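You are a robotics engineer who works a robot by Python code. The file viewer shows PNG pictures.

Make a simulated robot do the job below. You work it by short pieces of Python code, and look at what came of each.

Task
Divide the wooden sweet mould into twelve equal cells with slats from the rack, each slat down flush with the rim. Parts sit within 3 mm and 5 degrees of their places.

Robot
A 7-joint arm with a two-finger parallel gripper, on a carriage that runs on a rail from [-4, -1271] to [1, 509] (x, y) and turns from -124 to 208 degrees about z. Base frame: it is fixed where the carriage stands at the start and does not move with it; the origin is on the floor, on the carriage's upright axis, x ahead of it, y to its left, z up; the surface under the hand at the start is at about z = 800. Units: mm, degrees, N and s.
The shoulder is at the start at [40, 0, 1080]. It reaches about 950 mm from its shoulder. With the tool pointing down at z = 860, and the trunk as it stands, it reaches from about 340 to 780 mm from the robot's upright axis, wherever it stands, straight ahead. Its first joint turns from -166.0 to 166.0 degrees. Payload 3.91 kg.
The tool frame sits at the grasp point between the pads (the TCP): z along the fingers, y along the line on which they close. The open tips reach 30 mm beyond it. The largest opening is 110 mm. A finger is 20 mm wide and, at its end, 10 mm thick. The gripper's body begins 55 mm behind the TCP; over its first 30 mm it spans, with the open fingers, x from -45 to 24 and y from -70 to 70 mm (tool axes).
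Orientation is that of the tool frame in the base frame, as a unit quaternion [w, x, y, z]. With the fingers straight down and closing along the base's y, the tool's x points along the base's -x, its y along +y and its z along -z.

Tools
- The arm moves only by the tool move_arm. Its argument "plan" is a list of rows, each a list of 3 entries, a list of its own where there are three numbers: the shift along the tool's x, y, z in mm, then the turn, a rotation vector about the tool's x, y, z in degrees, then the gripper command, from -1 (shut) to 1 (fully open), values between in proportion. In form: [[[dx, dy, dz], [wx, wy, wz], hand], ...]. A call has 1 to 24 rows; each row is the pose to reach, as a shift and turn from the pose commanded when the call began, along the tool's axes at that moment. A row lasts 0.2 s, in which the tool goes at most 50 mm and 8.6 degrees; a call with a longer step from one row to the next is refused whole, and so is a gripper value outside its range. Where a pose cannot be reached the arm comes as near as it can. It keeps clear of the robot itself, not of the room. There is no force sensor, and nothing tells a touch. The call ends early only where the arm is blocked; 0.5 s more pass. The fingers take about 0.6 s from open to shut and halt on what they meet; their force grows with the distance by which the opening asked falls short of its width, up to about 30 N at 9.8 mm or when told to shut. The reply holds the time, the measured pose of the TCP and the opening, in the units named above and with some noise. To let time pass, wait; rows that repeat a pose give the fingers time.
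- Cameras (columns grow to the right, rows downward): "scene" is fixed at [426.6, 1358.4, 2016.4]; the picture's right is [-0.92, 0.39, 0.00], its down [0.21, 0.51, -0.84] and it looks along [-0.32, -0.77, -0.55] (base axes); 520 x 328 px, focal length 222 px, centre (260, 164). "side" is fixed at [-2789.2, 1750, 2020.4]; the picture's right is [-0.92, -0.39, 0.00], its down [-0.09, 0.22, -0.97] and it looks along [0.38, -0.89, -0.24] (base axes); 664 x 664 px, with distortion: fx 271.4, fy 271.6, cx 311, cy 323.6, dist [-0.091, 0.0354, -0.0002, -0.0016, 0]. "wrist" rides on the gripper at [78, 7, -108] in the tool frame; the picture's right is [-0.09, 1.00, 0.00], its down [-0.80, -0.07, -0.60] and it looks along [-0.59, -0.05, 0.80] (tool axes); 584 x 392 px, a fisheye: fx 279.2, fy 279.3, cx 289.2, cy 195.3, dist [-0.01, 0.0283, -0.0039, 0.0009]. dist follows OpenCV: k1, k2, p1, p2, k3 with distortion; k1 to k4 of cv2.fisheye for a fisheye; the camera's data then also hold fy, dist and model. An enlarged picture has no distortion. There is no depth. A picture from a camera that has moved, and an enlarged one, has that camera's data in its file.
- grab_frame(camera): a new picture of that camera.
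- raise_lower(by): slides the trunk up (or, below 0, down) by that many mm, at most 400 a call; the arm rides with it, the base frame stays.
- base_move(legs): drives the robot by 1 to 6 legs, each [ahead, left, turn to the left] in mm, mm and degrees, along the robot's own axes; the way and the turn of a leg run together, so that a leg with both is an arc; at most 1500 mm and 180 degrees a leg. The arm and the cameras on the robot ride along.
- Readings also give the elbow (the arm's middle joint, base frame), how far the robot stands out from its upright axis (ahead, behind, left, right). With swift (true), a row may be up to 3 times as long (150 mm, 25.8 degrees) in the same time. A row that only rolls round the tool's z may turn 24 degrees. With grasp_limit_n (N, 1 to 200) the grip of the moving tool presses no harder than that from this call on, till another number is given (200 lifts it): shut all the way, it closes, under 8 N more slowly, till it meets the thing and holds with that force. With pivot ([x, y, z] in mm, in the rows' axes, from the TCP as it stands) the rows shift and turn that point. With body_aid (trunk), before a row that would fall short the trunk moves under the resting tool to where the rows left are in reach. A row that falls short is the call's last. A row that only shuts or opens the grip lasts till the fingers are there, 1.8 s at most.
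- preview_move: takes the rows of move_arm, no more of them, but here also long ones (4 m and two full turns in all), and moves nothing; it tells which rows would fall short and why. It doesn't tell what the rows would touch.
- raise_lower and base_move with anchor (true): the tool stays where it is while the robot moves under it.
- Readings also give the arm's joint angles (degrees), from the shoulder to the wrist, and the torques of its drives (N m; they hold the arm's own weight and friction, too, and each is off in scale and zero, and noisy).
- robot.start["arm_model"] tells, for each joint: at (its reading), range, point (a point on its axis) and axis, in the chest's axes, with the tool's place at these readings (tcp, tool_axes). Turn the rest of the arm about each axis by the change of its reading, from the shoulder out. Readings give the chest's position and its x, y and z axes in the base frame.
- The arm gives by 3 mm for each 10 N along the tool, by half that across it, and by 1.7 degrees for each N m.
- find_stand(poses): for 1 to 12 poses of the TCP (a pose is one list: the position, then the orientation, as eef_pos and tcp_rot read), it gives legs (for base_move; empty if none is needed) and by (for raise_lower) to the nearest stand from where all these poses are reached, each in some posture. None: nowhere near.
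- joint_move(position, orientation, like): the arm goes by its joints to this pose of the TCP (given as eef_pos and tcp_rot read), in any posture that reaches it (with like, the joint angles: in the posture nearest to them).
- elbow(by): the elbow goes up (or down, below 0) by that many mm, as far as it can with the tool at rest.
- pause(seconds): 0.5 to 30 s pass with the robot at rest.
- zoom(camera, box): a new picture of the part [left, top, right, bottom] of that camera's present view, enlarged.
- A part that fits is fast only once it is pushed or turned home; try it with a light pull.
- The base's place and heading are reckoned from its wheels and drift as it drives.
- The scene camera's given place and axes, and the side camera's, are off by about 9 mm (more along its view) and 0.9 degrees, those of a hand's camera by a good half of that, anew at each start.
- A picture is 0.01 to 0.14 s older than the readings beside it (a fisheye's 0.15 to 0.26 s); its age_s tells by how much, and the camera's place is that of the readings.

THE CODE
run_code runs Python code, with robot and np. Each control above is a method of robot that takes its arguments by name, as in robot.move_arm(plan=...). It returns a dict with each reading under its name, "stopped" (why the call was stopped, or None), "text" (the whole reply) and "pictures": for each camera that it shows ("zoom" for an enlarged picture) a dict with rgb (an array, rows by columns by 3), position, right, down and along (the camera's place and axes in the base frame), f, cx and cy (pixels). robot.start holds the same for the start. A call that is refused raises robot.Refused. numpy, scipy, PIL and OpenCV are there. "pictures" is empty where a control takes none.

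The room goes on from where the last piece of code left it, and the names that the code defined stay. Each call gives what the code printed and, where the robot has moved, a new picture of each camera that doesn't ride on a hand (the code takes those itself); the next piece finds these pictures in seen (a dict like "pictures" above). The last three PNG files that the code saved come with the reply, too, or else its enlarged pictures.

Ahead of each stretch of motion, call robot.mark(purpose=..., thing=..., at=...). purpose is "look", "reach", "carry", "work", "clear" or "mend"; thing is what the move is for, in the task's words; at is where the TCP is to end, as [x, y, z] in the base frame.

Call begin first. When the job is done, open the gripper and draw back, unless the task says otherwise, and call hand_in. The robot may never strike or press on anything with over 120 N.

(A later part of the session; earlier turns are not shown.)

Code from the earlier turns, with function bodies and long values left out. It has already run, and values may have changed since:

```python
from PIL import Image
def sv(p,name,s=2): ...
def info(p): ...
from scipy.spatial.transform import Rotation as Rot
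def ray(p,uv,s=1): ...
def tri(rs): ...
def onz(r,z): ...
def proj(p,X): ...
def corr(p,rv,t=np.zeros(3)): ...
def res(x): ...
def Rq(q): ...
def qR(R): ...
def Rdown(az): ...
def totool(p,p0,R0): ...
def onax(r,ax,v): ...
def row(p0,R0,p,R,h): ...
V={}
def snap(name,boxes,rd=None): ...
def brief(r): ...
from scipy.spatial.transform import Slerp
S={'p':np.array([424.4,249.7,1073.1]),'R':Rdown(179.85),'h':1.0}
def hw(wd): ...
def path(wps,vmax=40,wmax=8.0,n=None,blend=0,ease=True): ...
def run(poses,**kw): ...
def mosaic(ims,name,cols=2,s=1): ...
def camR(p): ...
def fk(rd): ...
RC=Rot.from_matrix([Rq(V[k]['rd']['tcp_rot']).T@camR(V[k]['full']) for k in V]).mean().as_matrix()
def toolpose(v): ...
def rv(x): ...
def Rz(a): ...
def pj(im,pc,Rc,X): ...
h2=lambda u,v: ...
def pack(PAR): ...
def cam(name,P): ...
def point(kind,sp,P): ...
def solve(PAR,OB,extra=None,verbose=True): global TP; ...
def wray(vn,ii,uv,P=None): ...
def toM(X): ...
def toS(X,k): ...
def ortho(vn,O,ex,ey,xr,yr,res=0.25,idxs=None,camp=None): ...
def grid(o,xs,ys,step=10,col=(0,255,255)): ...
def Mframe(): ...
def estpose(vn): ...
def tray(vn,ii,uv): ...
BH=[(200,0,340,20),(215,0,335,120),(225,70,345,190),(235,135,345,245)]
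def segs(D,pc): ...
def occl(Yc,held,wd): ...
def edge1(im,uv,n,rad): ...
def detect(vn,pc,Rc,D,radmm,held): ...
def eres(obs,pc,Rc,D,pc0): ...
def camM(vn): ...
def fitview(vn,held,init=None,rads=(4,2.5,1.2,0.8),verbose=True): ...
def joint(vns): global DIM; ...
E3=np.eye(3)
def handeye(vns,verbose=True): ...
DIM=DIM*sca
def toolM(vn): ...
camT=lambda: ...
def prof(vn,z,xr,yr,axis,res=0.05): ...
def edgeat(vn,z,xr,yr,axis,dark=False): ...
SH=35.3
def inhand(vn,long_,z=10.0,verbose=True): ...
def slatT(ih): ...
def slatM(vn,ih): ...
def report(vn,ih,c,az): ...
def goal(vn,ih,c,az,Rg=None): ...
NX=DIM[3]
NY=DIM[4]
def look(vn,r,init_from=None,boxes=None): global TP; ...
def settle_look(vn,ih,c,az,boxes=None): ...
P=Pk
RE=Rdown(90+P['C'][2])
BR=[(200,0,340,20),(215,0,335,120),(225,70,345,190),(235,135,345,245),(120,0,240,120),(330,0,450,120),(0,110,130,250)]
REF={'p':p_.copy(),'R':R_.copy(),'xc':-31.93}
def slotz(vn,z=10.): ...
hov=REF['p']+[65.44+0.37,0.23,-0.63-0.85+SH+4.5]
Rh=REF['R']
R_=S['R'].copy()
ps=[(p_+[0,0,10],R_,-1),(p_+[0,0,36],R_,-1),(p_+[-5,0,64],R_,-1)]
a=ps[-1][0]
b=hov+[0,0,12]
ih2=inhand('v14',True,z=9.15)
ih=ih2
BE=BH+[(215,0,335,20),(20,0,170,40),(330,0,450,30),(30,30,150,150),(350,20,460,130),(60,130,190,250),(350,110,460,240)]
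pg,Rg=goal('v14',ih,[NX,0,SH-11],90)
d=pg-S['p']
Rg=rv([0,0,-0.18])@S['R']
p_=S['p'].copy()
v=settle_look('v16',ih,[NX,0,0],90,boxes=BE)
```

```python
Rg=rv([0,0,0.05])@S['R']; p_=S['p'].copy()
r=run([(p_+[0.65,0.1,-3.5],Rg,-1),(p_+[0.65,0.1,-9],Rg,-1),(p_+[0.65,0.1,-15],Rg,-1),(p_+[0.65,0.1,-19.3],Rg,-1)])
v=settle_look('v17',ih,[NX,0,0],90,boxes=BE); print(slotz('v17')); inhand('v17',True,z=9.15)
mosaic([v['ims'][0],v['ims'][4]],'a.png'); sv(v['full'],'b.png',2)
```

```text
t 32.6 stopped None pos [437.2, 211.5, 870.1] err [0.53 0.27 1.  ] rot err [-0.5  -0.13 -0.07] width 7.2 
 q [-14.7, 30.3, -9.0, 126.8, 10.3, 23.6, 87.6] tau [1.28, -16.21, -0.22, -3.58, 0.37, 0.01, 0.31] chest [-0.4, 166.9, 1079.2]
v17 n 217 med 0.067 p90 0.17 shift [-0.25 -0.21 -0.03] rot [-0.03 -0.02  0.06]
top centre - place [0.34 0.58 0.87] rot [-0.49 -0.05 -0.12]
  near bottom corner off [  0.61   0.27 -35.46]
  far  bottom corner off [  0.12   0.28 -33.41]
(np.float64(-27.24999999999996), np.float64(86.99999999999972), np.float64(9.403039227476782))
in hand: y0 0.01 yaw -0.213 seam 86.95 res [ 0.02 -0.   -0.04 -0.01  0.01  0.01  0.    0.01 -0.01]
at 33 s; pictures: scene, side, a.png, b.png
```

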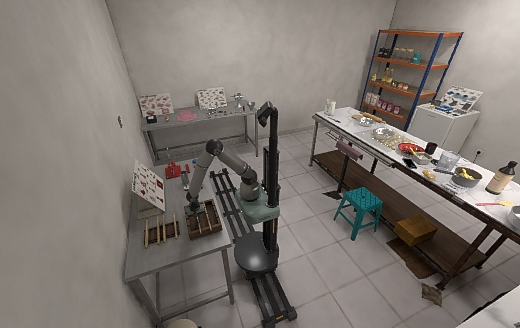

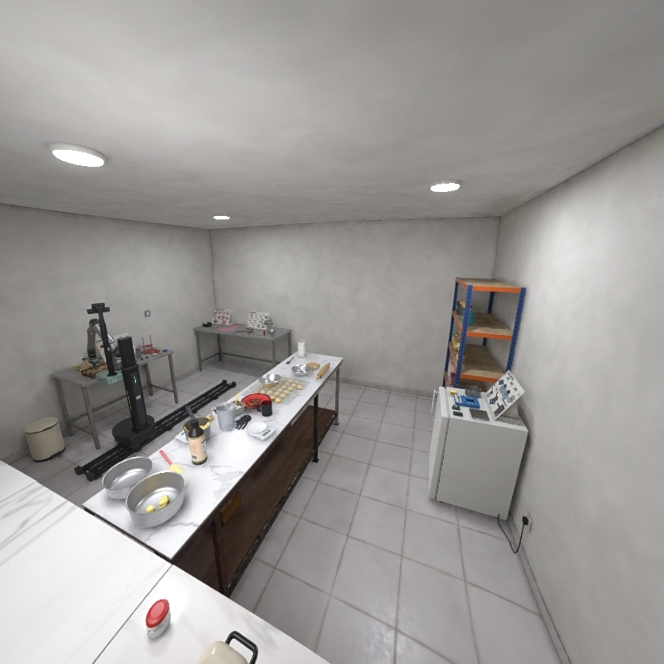

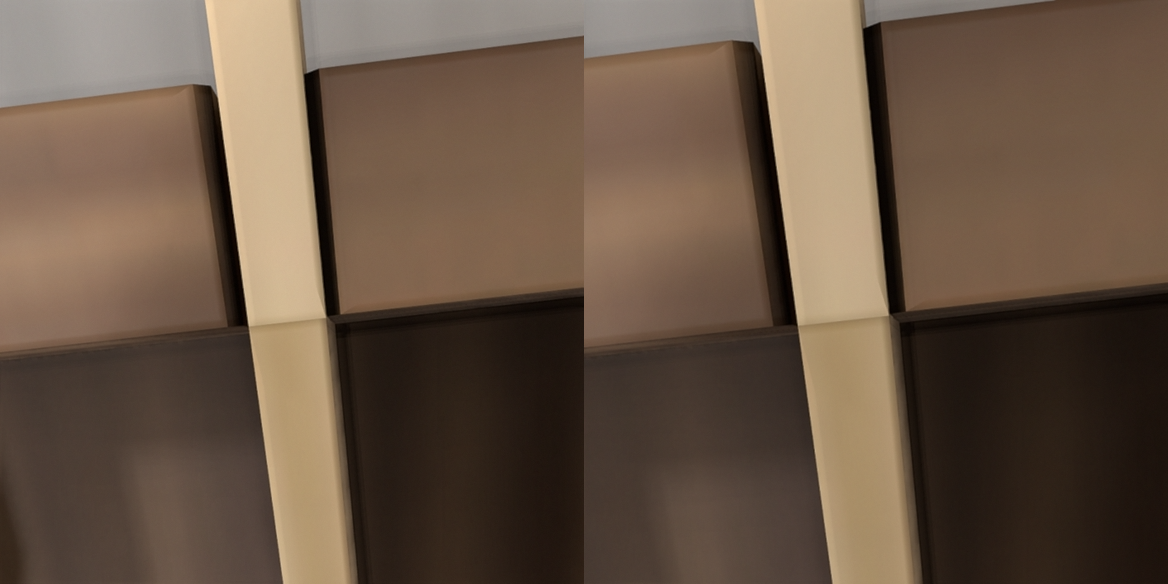

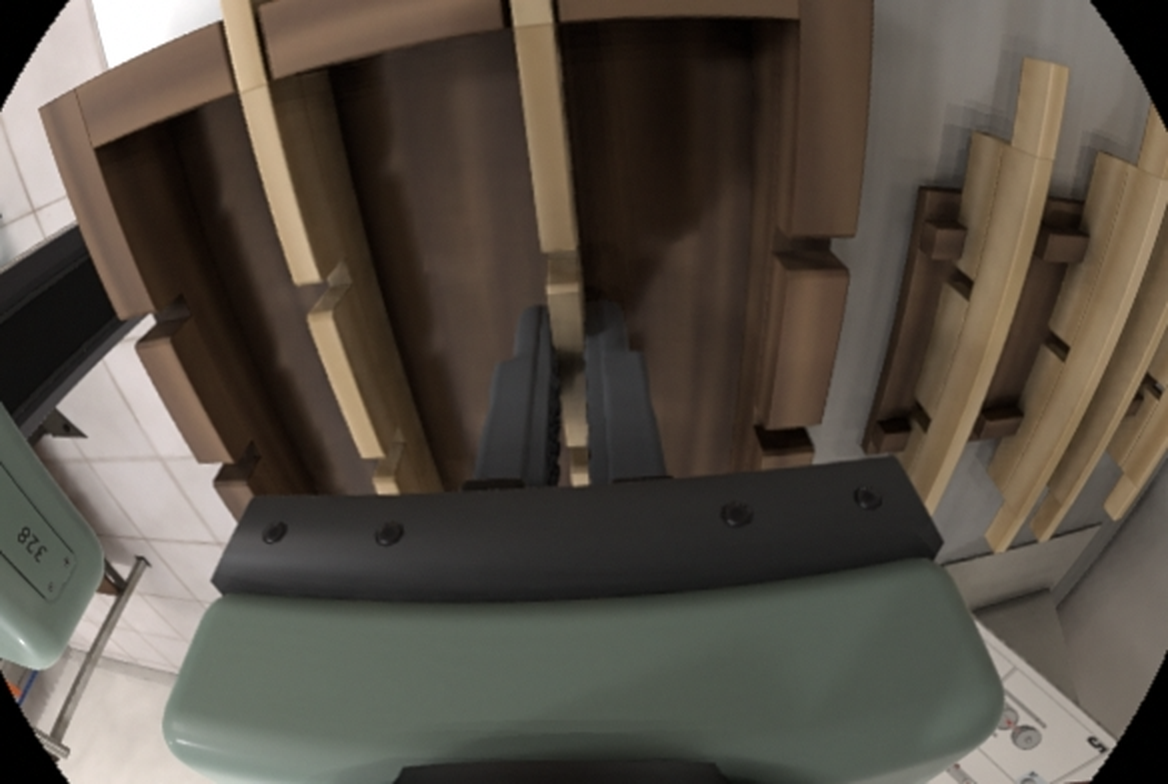

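```python
p_=S['p'].copy(); R_=S['R'].copy(); REF2={'p':p_.copy(),'R':R_.copy()}
robot.mark(purpose='clear',thing='second long slat',at=[float(x) for x in p_+[0,0,45]])
r=run([(p_,R_,hw(20))]); r=robot.pause(seconds=0.5)
v=look('v18',r,boxes=BE)
o,xs,ys=ortho('v18',np.zeros(3),E3[1],E3[0],(-30,150),(-50,60),0.125,camp=V['v18']['cm']); Image.fromarray(grid(o,xs,ys,10)).save('a.png')
z=robot.zoom(camera='side',box=[78,358,114,380])['pictures']['zoom']; sv(z,'b.png',1.8)
z=robot.zoom(camera='scene',box=[178,196,228,242])['pictures']['zoom']; sv(z,'c.png',2.5)
```

```text
t 33.7 stopped None pos [437.6, 212.0, 870.1] err [0.93 0.77 1.  ] rot err [-0.01 -0.29  0.17] width 20.1 
 q [-14.1, 30.2, -8.4, 126.9, 10.7, 23.4, 87.1] tau [2.53, -16.73, -0.99, -2.99, 0.16, 0.0, 0.15] chest [-0.3, 166.7, 1079.2]
v18 n 218 med 0.064 p90 0.17 shift [-0.18 -0.11  0.48] rot [-0.04 -0.12 -0.03]
at 34 s; pictures: scene, side, a.png, b.png, c.png
```

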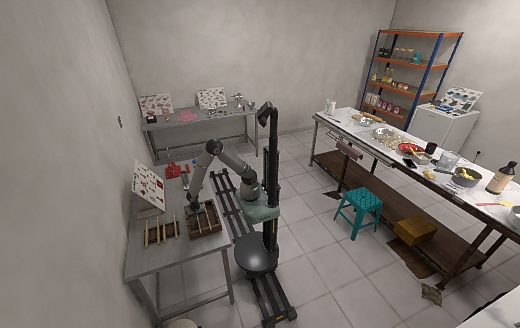

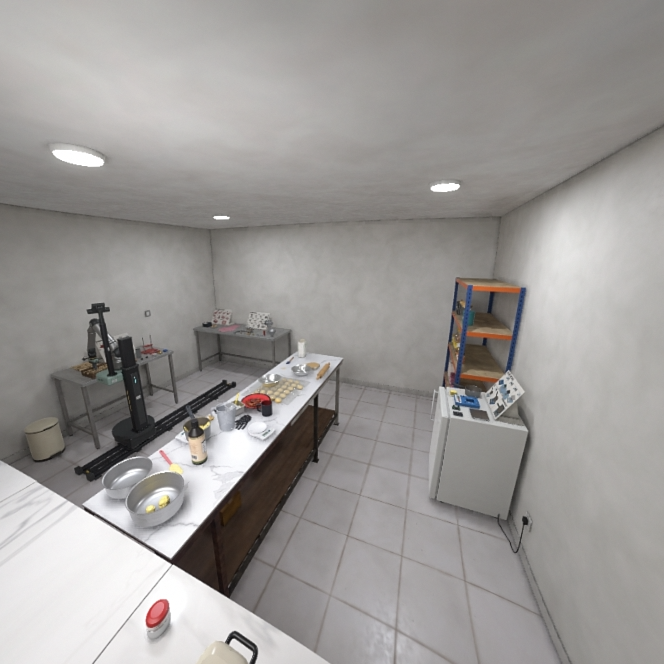

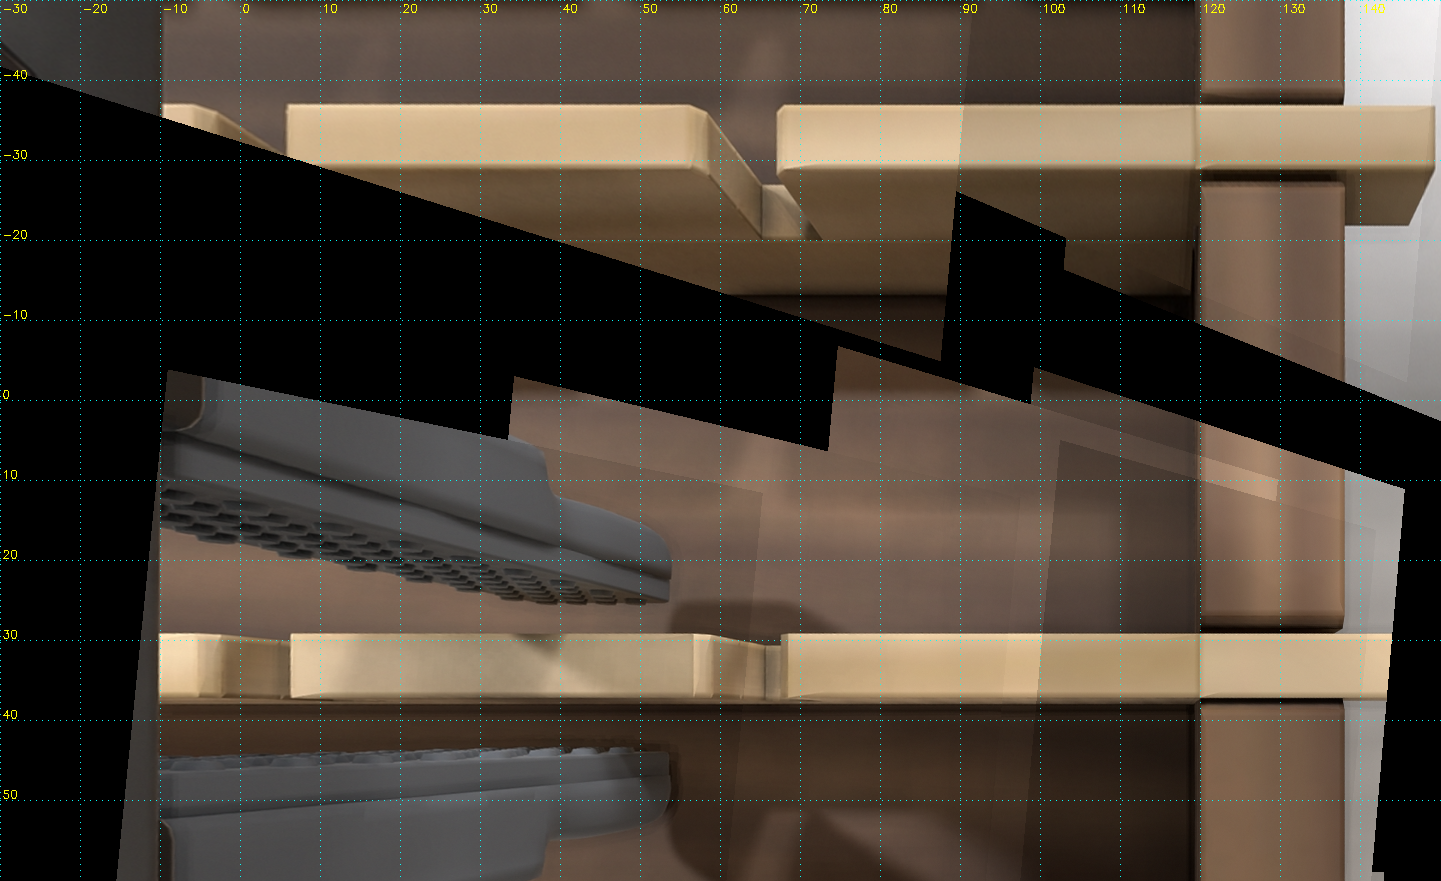

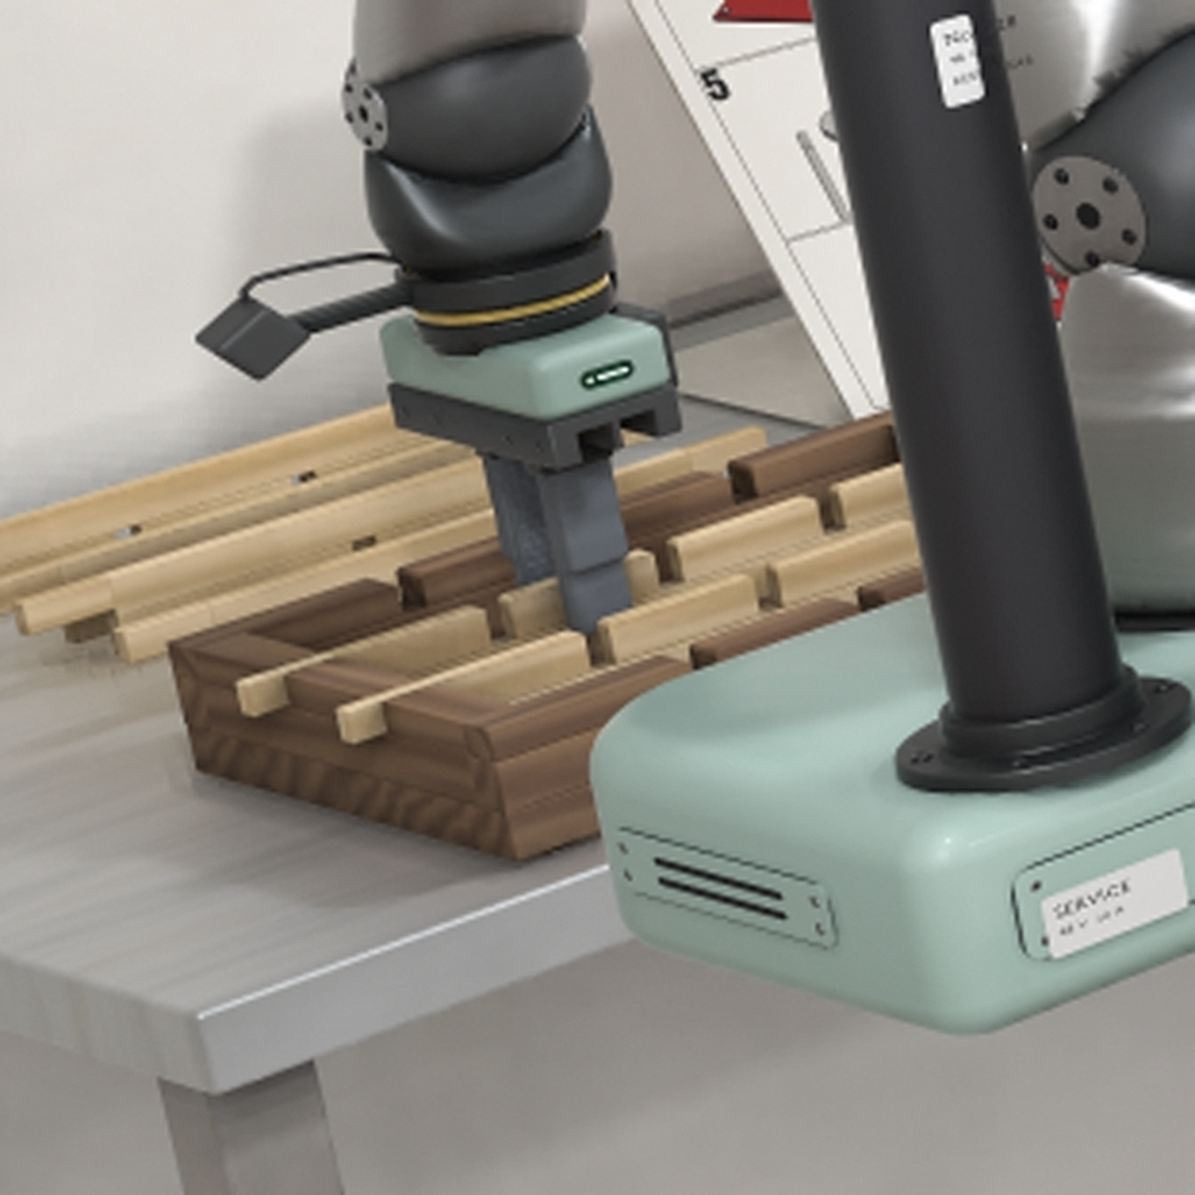

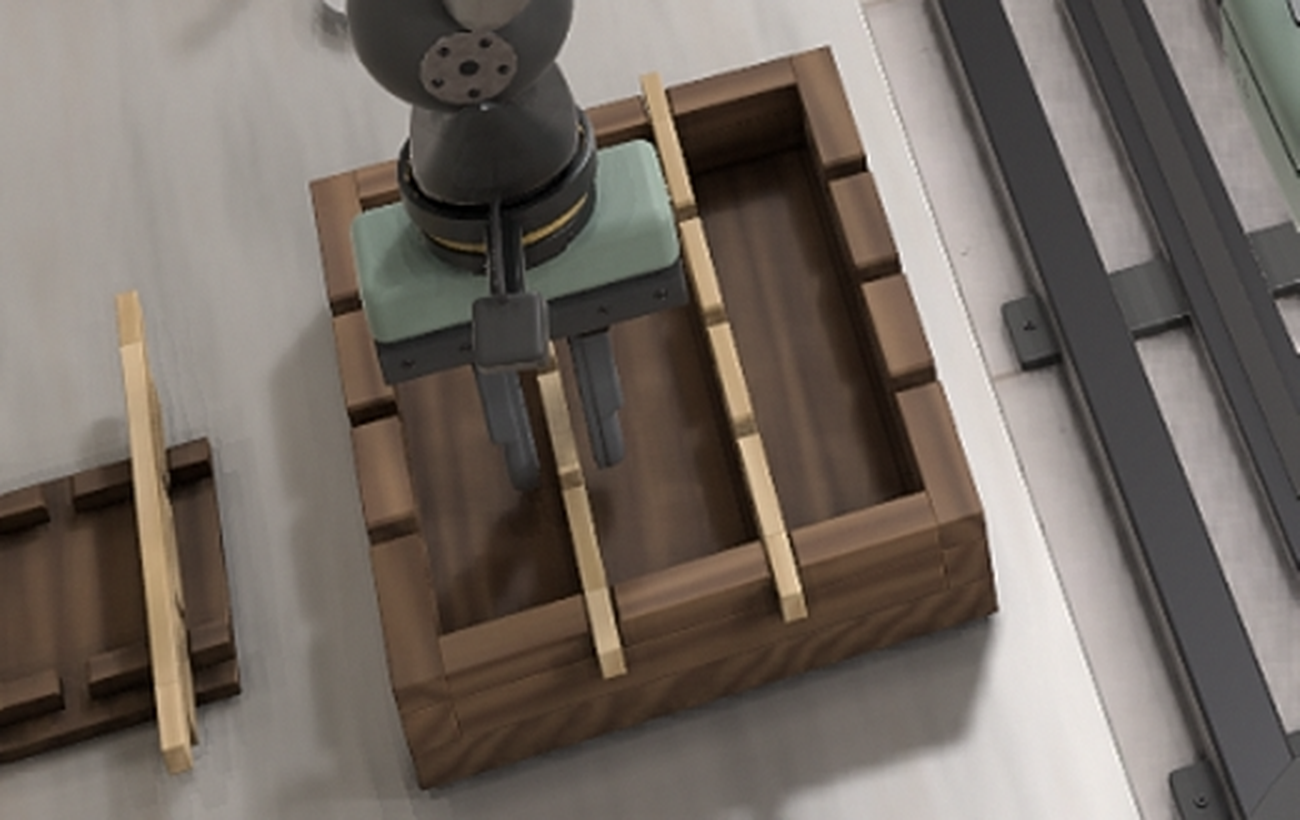

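```python
def arc(a,b,Ra,Rb,h,lift,n):
    ts=np.linspace(0,1,n+1)[1:]; f=0.5*ts+0.5*(1-np.cos(np.pi*ts))/2; sl=Slerp([0,1],Rot.from_matrix([Ra,Rb]))
    return [(a+(b-a)*x+[0,0,lift*np.sin(np.pi*x)**0.6 if x<1-1e-9 else 0],sl(min(x,1)).as_matrix(),h) for x in f]
gB=np.array([588.0,176.6,852.5])
ps=[(p_+[0,0,14],R_,hw(20)),(p_+[0,0,40],R_,hw(20))]
robot.mark(purpose='reach',thing='first short slat',at=[float(x) for x in gB])
ps+=arc(ps[-1][0],gB+[0,0,42],R_,RE,hw(20),14,5)
r=run(ps); r=robot.pause(seconds=0.5)
v=snap('v19',BR+[(100,120,240,260),(20,0,150,130)],r); TP={k:toolpose(V[k]) for k in V}; sv(v['full'],'a.png',2)
o,xs,ys=ortho('v19',np.array([0,0,P['zR'][0]]),E3[0],E3[1],(550,630),(120,320),0.2); Image.fromarray(grid(o,xs,ys)).save('b.png')
z=robot.zoom(camera='scene',box=[178,196,228,242])['pictures']['zoom']; sv(z,'c.png',2.5); print(TP['v19'][0],TP['v19'][0]-S['p'])
```

```text
t 36.1 stopped None pos [586.0, 179.0, 896.0] err [-2.   2.4  1.5] rot err [ 0.08 -0.08  0.24] width 20.1 
 q [-9.3, 41.2, -10.5, 97.2, 10.2, 42.3, 83.5] tau [2.49, -21.25, -1.58, -4.8, 0.13, 0.0, 0.14] chest [-0.5, 166.7, 1079.2]
[586.21 178.33 894.71] [-1.79  1.73  0.21]
at 37 s; pictures: scene, side, a.png, b.png, c.png
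```

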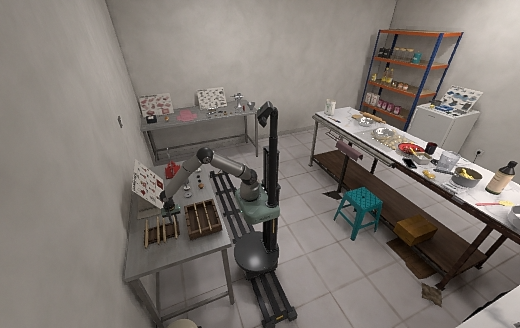

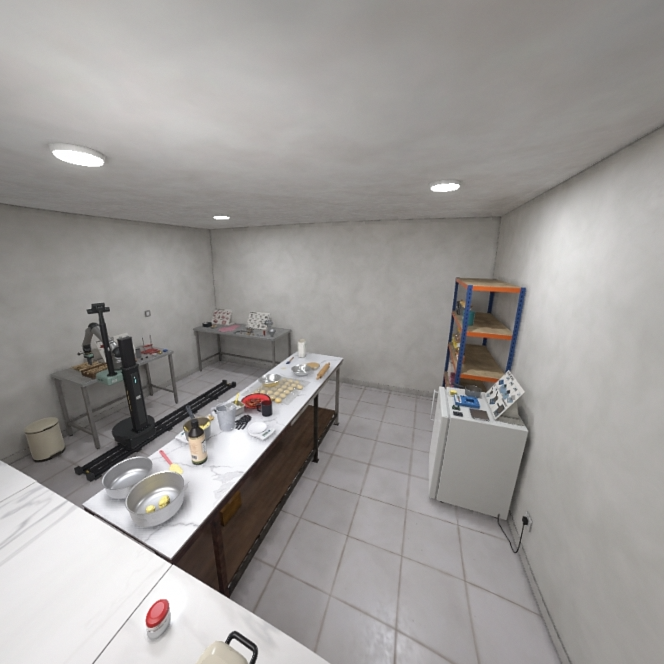

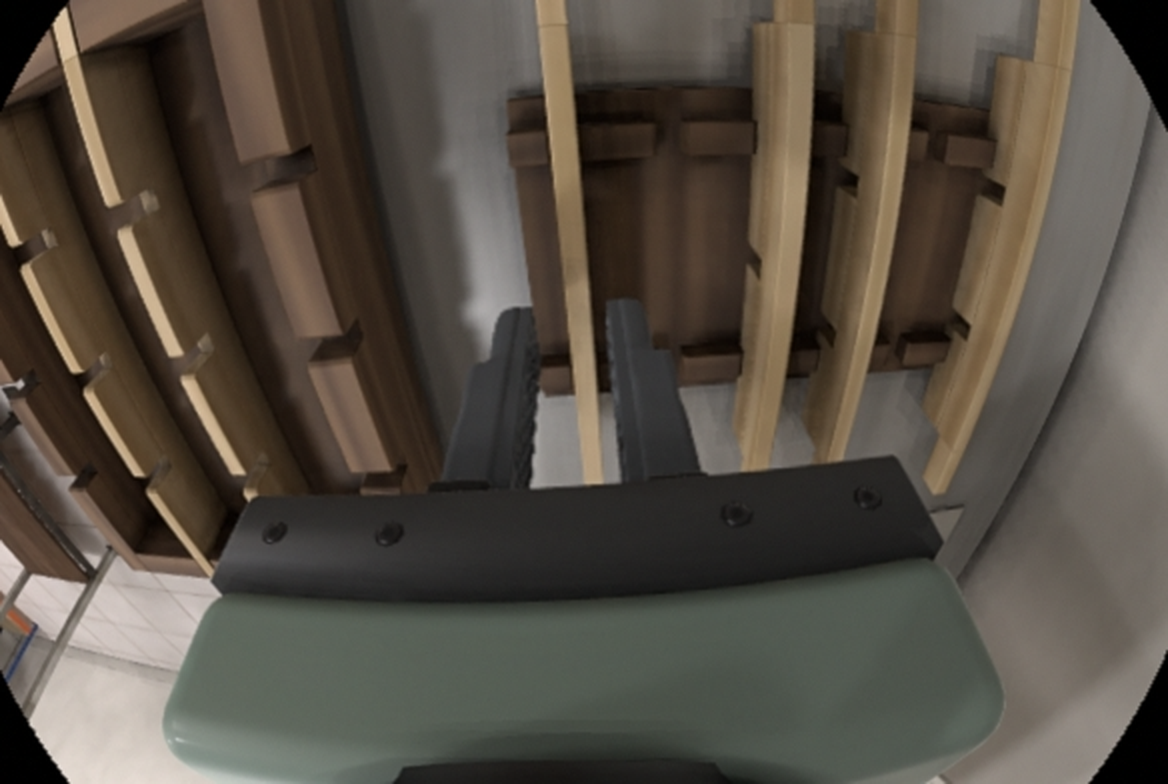

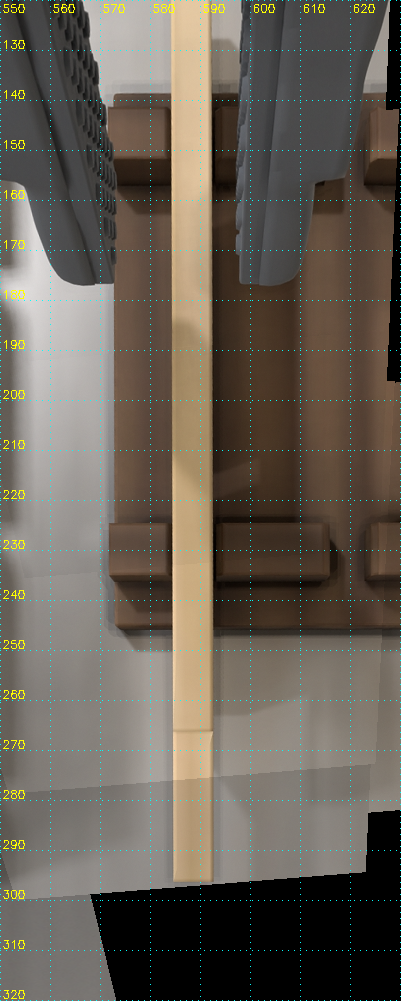

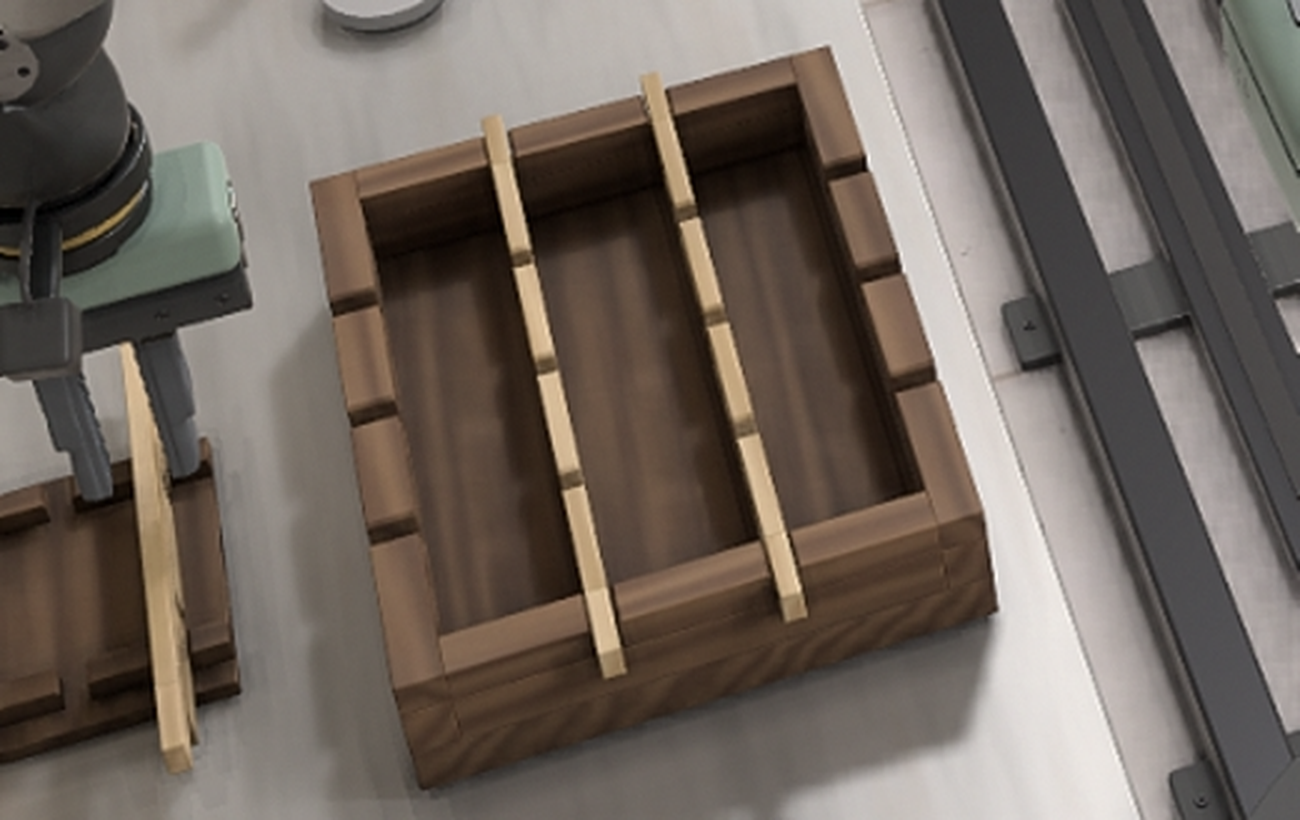

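```python
pg=S['p']+[2.0,-1.2,-42.2]; Rg=rv([0,0,-0.15])@S['R']
r=run([(pg+[0,0,26],Rg,hw(20)),(pg+[0,0,8],Rg,hw(20)),(pg,Rg,hw(20)),(pg,Rg,-1)])
r=robot.pause(seconds=0.5); v=snap('v20',BR,r); TP={k:toolpose(V[k]) for k in V}
print(TP['v20'][0],np.degrees(Rot.from_matrix(TP['v20'][1]@Rdown(90).T).as_rotvec()))
zin=TP['v20'][0][2]-P['zR'][0]; print('z in hand',zin)
ih=inhand('v20',False,z=zin); sv(v['full'],'a.png',2)
o,xs,ys=ortho('v20',np.array([0,0,zin]),E3[0],E3[1],(-45,115),(-20,125),0.14,camp=camT()); Image.fromarray(grid(o,xs,ys,10)).save('b.png')
```

```text
t 38.0 stopped None pos [588.2, 176.7, 850.5] err [-1.8  1.3 -1.8] rot err [-0.16 -0.32 -0.1 ] width 7.2 
 q [-8.5, 46.0, -9.7, 97.1, 11.4, 37.6, 82.7] tau [2.01, -22.23, -1.7, -4.39, 0.05, 0.05, 0.14] chest [-0.2, 166.7, 1079.2]
[587.77 175.94 851.04] [-0.   -0.34 -0.33]
z in hand 8.534533384255383
in hand: y0 -0.11 yaw 0.167 seam 90.9 res [-0.02  0.    0.03 -0.01 -0.03 -0.01  0.02  0.    0.03  0.01 -0.02 -0.02]
at 39 s; pictures: scene, side, a.png, b.png
```

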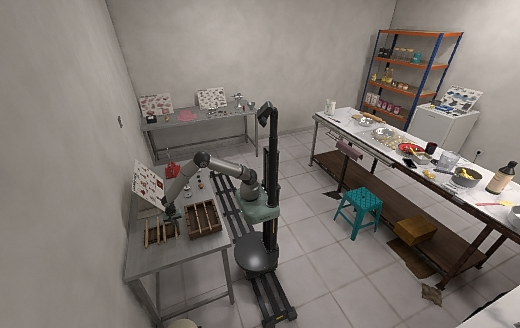

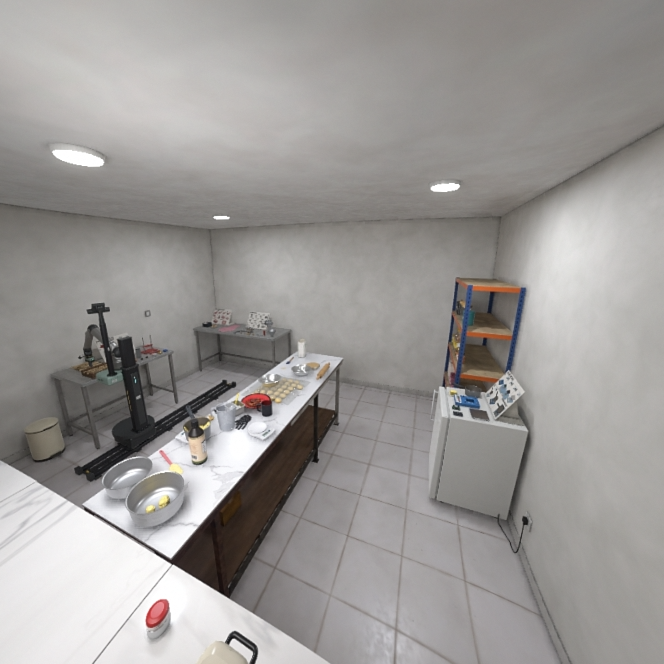

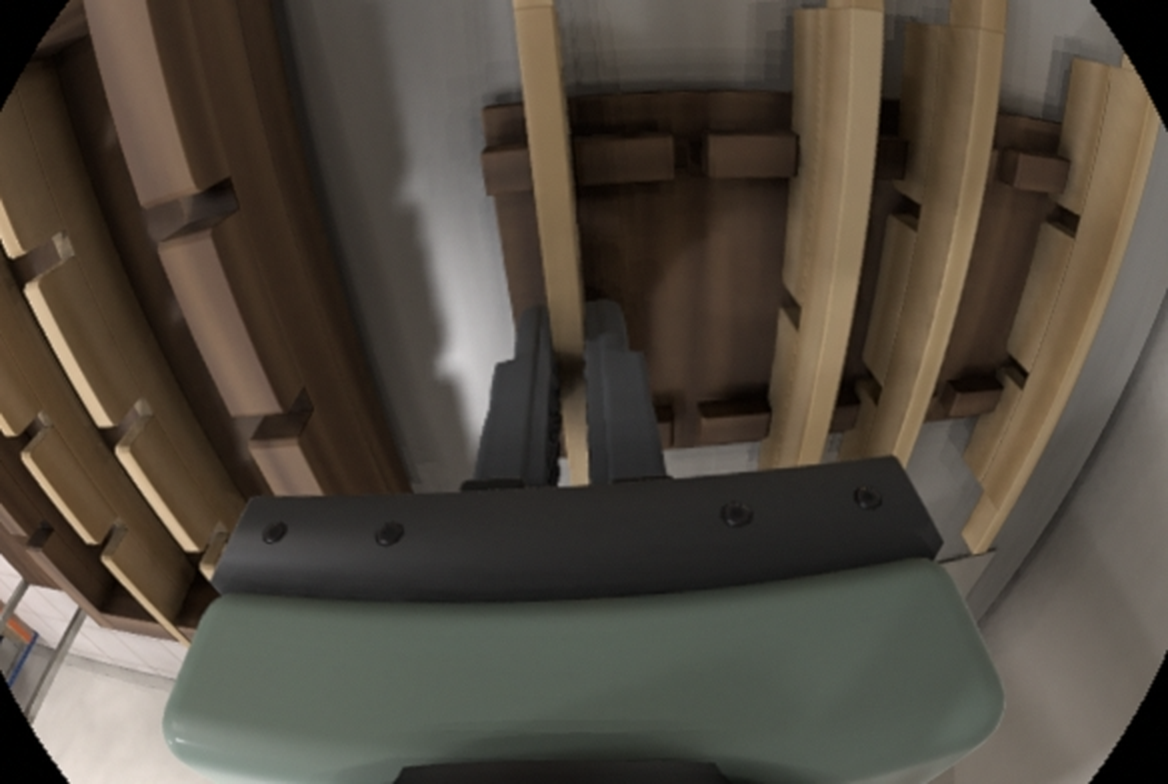

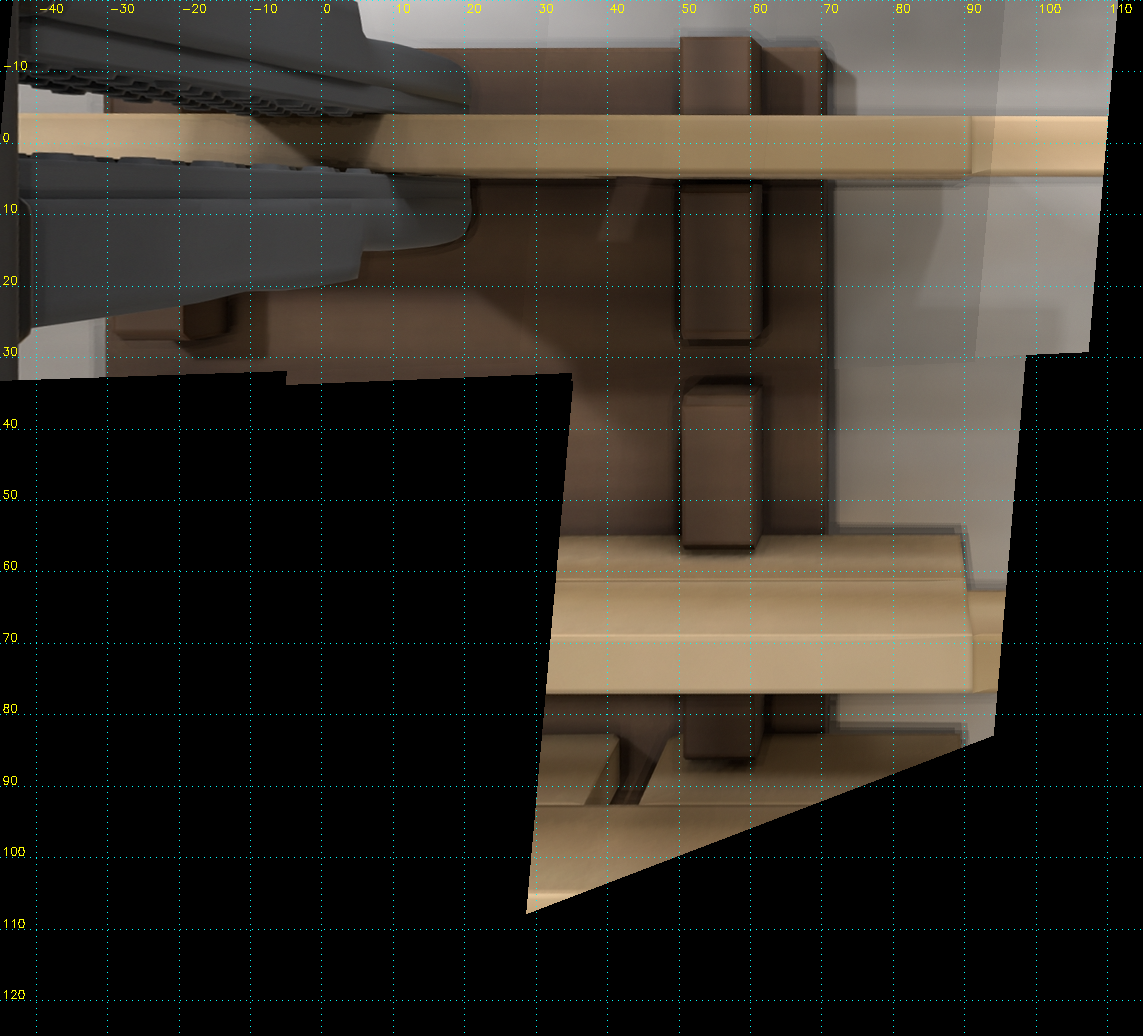

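```python
ih['pitch']=0.0
MS=np.array([403.75,178.6,859.65]); RSg=Rdown(180+P['M'][2])
def carry_short(ih,yc,MS,RSg,clear=5.0):
    t,Q=slatT(ih); Rh=RSg@Q.T
    seat=MS+Rz(P['M'][2])@[0,yc,0]-Rh@t; hov=seat+[0,0,SH+clear]
    p_=S['p'].copy(); R_=S['R'].copy(); sl=Slerp([0,1],Rot.from_matrix([R_,Rh]))
    ps=[(p_+[0,0,10],R_,-1),(p_+[-0.3,0,36],R_,-1),(p_+[-5,0,62],sl(0.03).as_matrix(),-1)]; a=ps[-1][0]; b=hov+[0,0,13]
    n=11
    for i,(x_,rr_) in enumerate(zip(np.linspace(0,1,n+1)[1:],np.linspace(0.03,1,n+1)[1:])):
        f=0.55*x_+0.45*(1-np.cos(np.pi*x_))/2
        ps.append((a+(b-a)*f+[0,0,14*np.sin(np.pi*min(x_,1))**0.5 if i<n-1 else 0],sl(min(rr_,1)).as_matrix(),-1))
    ps+=[(hov+[0,0,4],Rh,-1),(hov,Rh,-1)]
    return ps,seat
ps,seat=carry_short(ih,-NY,MS,RSg)
robot.mark(purpose='carry',thing='first short slat',at=[float(x) for x in seat])
r=run(ps); r=robot.pause(seconds=0.5)
v=snap('v21',[],r); sv(v['full'],'b.png',2)
```

```text
t 42.0 stopped None pos [403.7, 116.2, 906.3] err [-1.39 -0.47 -2.18] rot err [ 0.34  0.   -0.02] width 7.2 
 q [16.5, 22.2, 10.0, 132.2, -7.9, 26.2, -0.5] tau [1.66, -14.75, -0.22, -3.54, 0.04, 0.05, 0.2] chest [-0.1, 166.7, 1079.7]
at 43 s; pictures: scene, side, b.png
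```

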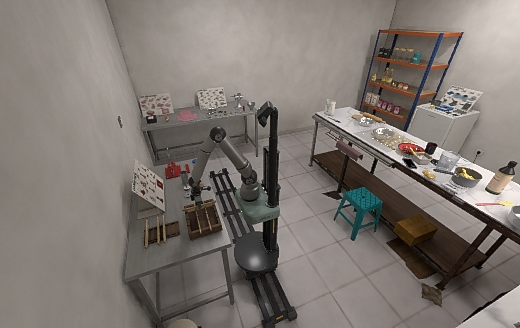

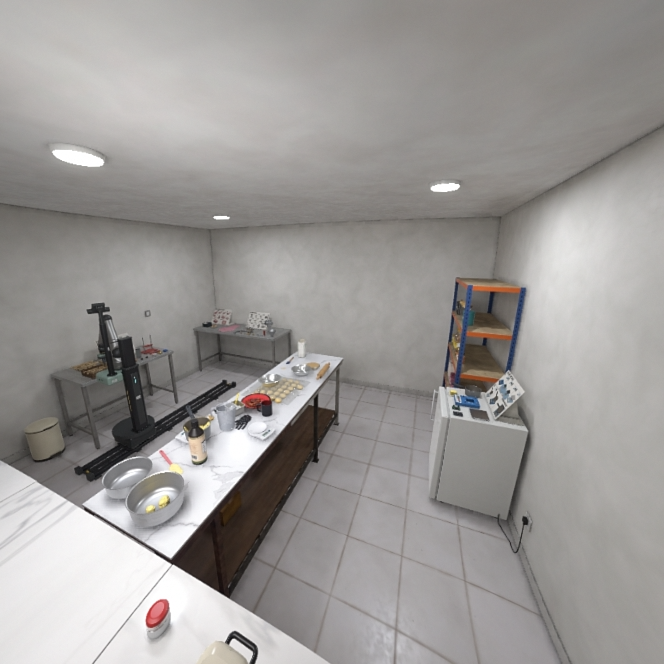

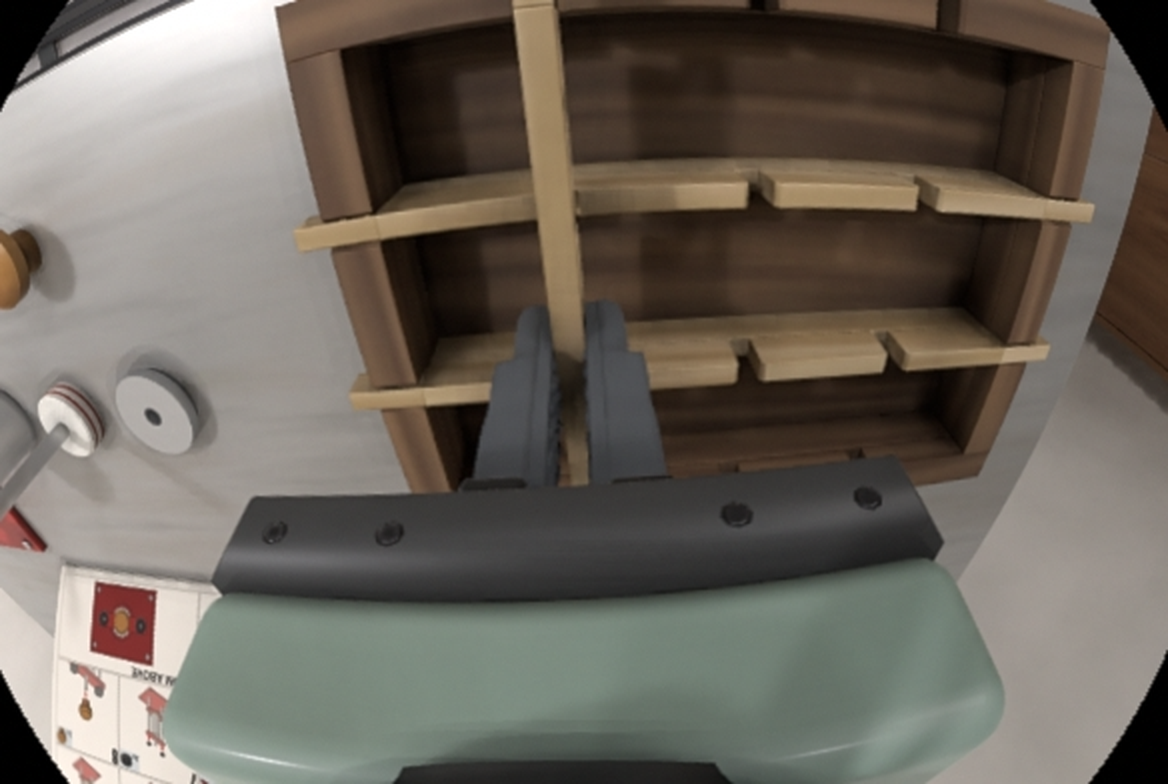

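```python
def autoboxes():
    # boxes around the mould's walls as they are predicted in the present view
    full=robot.grab_frame(camera='wrist')['pictures']['wrist']; Rc=camR(full); W_,L_=DIM[0]/2-9,DIM[1]/2-9
    pts=[(-W_,y) for y in(-L_,-65,0,65,L_)]+[(x,s*L_) for s in(-1,1) for x in(-45,10,65)]
    out=[]
    for x,y in pts:
        X=Rz(P['M'][2])@[x,y,0]+[P['M'][0],P['M'][1],P['rim'][0]]; Y=(X-(full['position']+Rc@RC.T@P['mt']))@Rc
        th=np.arctan2(np.hypot(Y[0],Y[1]),Y[2]); rr_=th*(1-0.01*th**2+0.0283*th**4)*279.2; u=289.2+rr_*Y[0]/np.hypot(Y[0],Y[1]); w_=195.3+rr_*Y[1]/np.hypot(Y[0],Y[1])
        if w_>250 or u<5 or u>579: continue
        b=(int(max(0,u-62)),int(max(0,w_-62)),int(min(584,u+62)),int(max(14,w_+62 if w_>20 else 14)))
        out.append(b)
    return out
def settle_look(vn,ih,c,az,boxes=None,pause=True):
    global r
    if pause: r=robot.pause(seconds=0.5)
    v=look(vn,r,boxes=boxes or BH+autoboxes()); report(vn,ih,c,az); return v
ih['half']=89.45
v=settle_look('v21',ih,[0,-NY,0],180,pause=False); ih2=inhand('v21',False,z=zin); ih2['half']=89.45; report('v21',ih2,[0,-NY,0],180)
o,xs,ys=ortho('v21',np.zeros(3),E3[1],E3[0],(-155,155),(-115,100),0.2,camp=V['v21']['cm']); Image.fromarray(grid(o,xs,ys,10)).save('a.png')
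mosaic([v['ims'][0],v['ims'][2]],'b.png')
```

```text
v21 n 296 med 0.048 p90 0.43 shift [-0.47 -0.71  0.82] rot [-0.02  0.04  0.14]
top centre - place [-0.08  0.48 38.7 ] rot [0.35 0.03 0.14]
  near bottom corner off [-0.1   0.47  3.44]
  far  bottom corner off [-0.1   0.91  3.36]
in hand: y0 -0.08 yaw 0.097 seam 91.1 res [ 0.    0.02 -0.02 -0.01  0.01 -0.02 -0.01  0.01  0.03 -0.01  0.01 -0.01]
top centre - place [-0.28  0.5  38.7 ] rot [0.35 0.03 0.21]
  near bottom corner off [-0.29  0.38  3.44]
  far  bottom corner off [-0.3   1.05  3.36]
at 43 s; pictures: a.png, b.png
```

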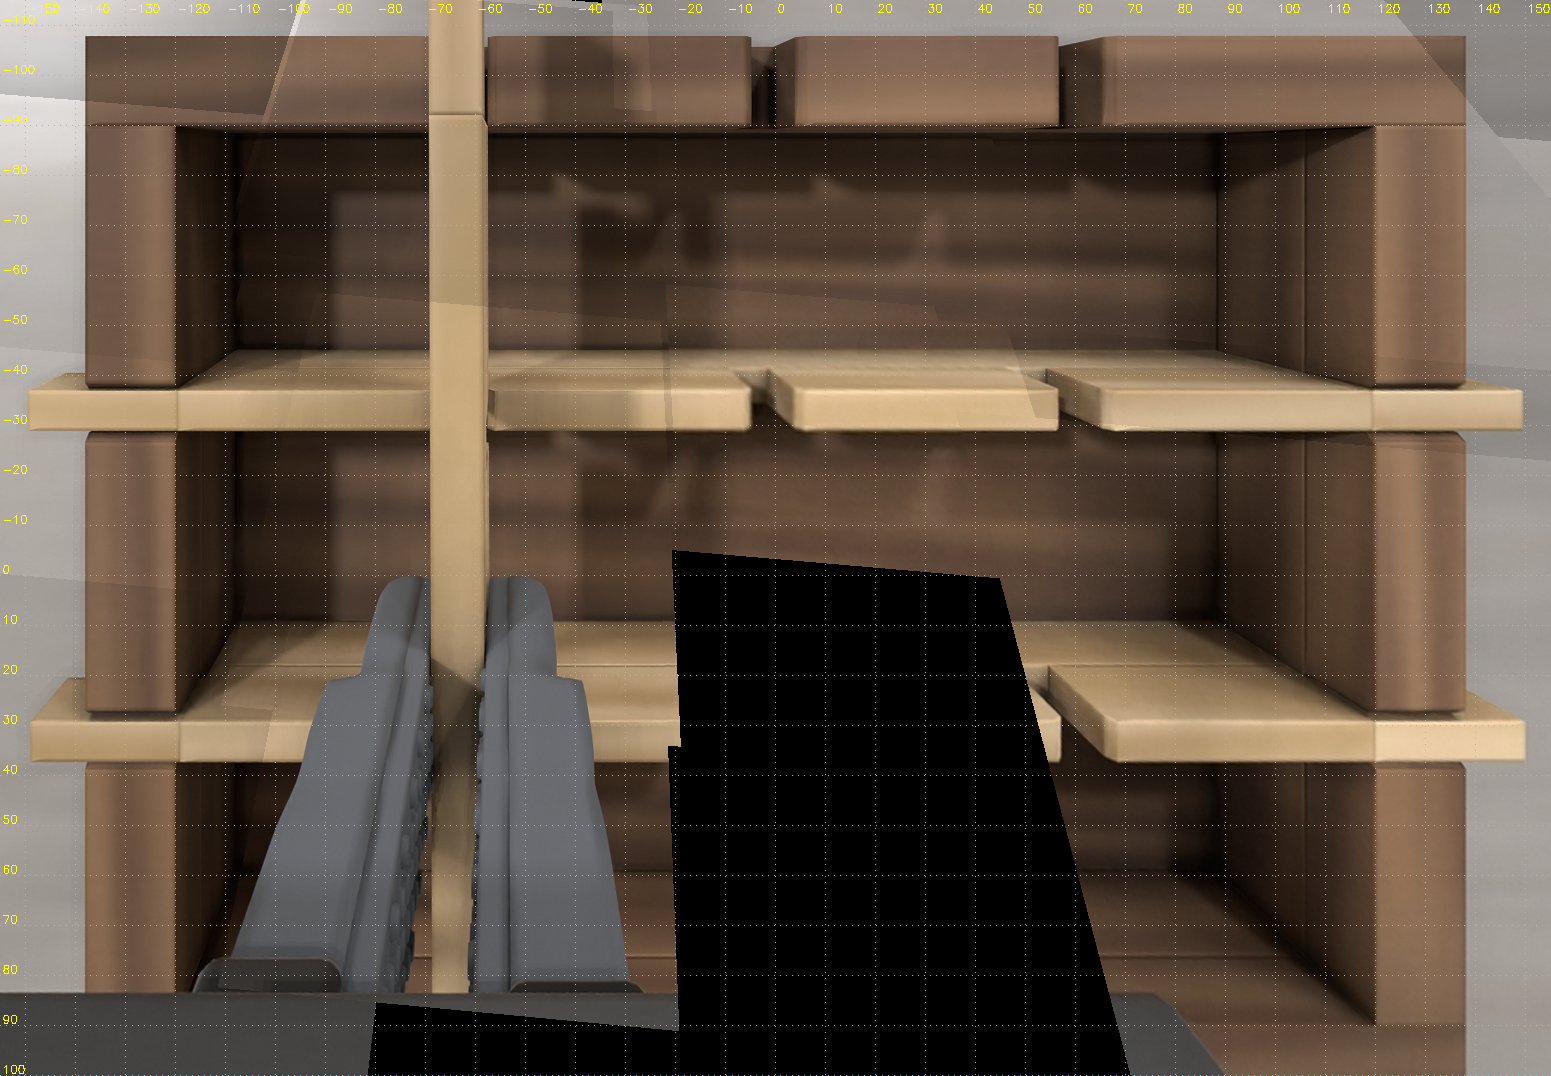

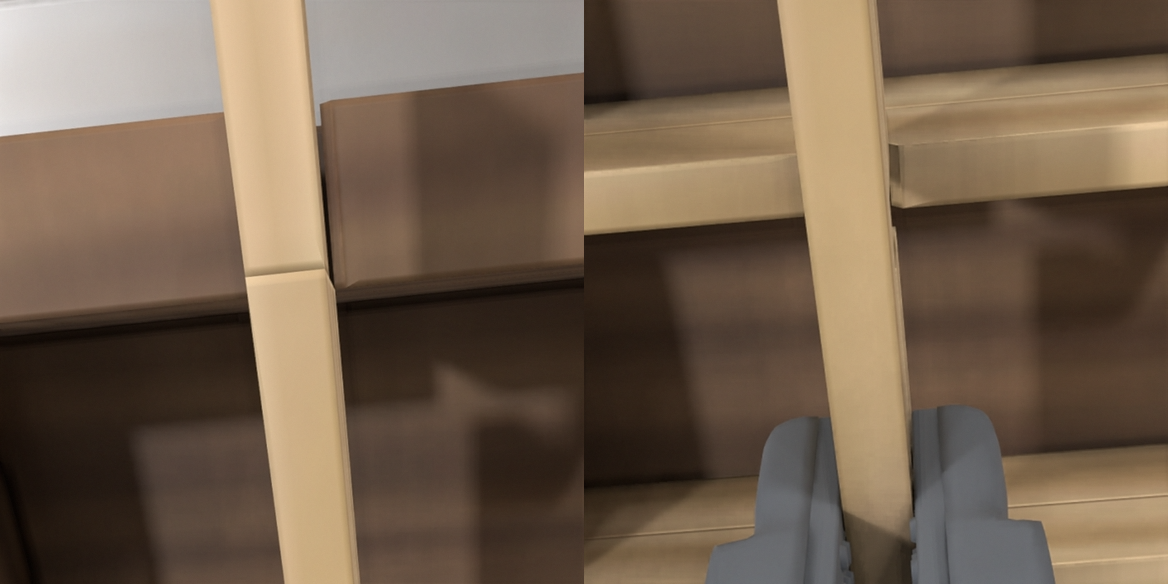

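```python
ih=ih2; ih['seam']=91.0; REF3={'p':S['p'].copy(),'R':S['R'].copy()}
Rg=rv([-0.2,0,-0.12])@S['R']; p_=S['p'].copy()
r=run([(p_+[0.3,-0.45,-3],Rg,-1),(p_+[0.35,-0.45,-9],Rg,-1),(p_+[0.35,-0.45,-15],Rg,-1)])
v=settle_look('v22',ih,[0,-NY,0],180); inhand('v22',False,z=zin); mosaic([v['ims'][0],v['ims'][2]],'b.png')
```

```text
t 43.6 stopped None pos [405.9, 116.8, 892.1] err [ 0.46  0.58 -1.38] rot err [ 0.09 -0.11  0.33] width 7.2 
 q [15.2, 24.1, 8.8, 132.4, -9.2, 23.9, 1.0] tau [1.84, -14.36, -0.11, -3.41, 0.05, -0.1, 0.19] chest [-0.3, 166.7, 1079.7]
v22 n 282 med 0.048 p90 0.32 shift [-0.69 -0.72  1.31] rot [ 0.04 -0.01 -0.04]
top centre - place [ 0.61  0.52 25.13] rot [-0.07 -0.14  0.15]
  near bottom corner off [  0.7    0.25 -10.38]
  far  bottom corner off [ 0.69  0.71 -9.96]
in hand: y0 -0.09 yaw 0.085 seam 91.1 res [ 0.01  0.02 -0.02 -0.02 -0.    0.01 -0.02 -0.01  0.01  0.02  0.03 -0.04]
at 44 s; pictures: scene, side, b.png
```

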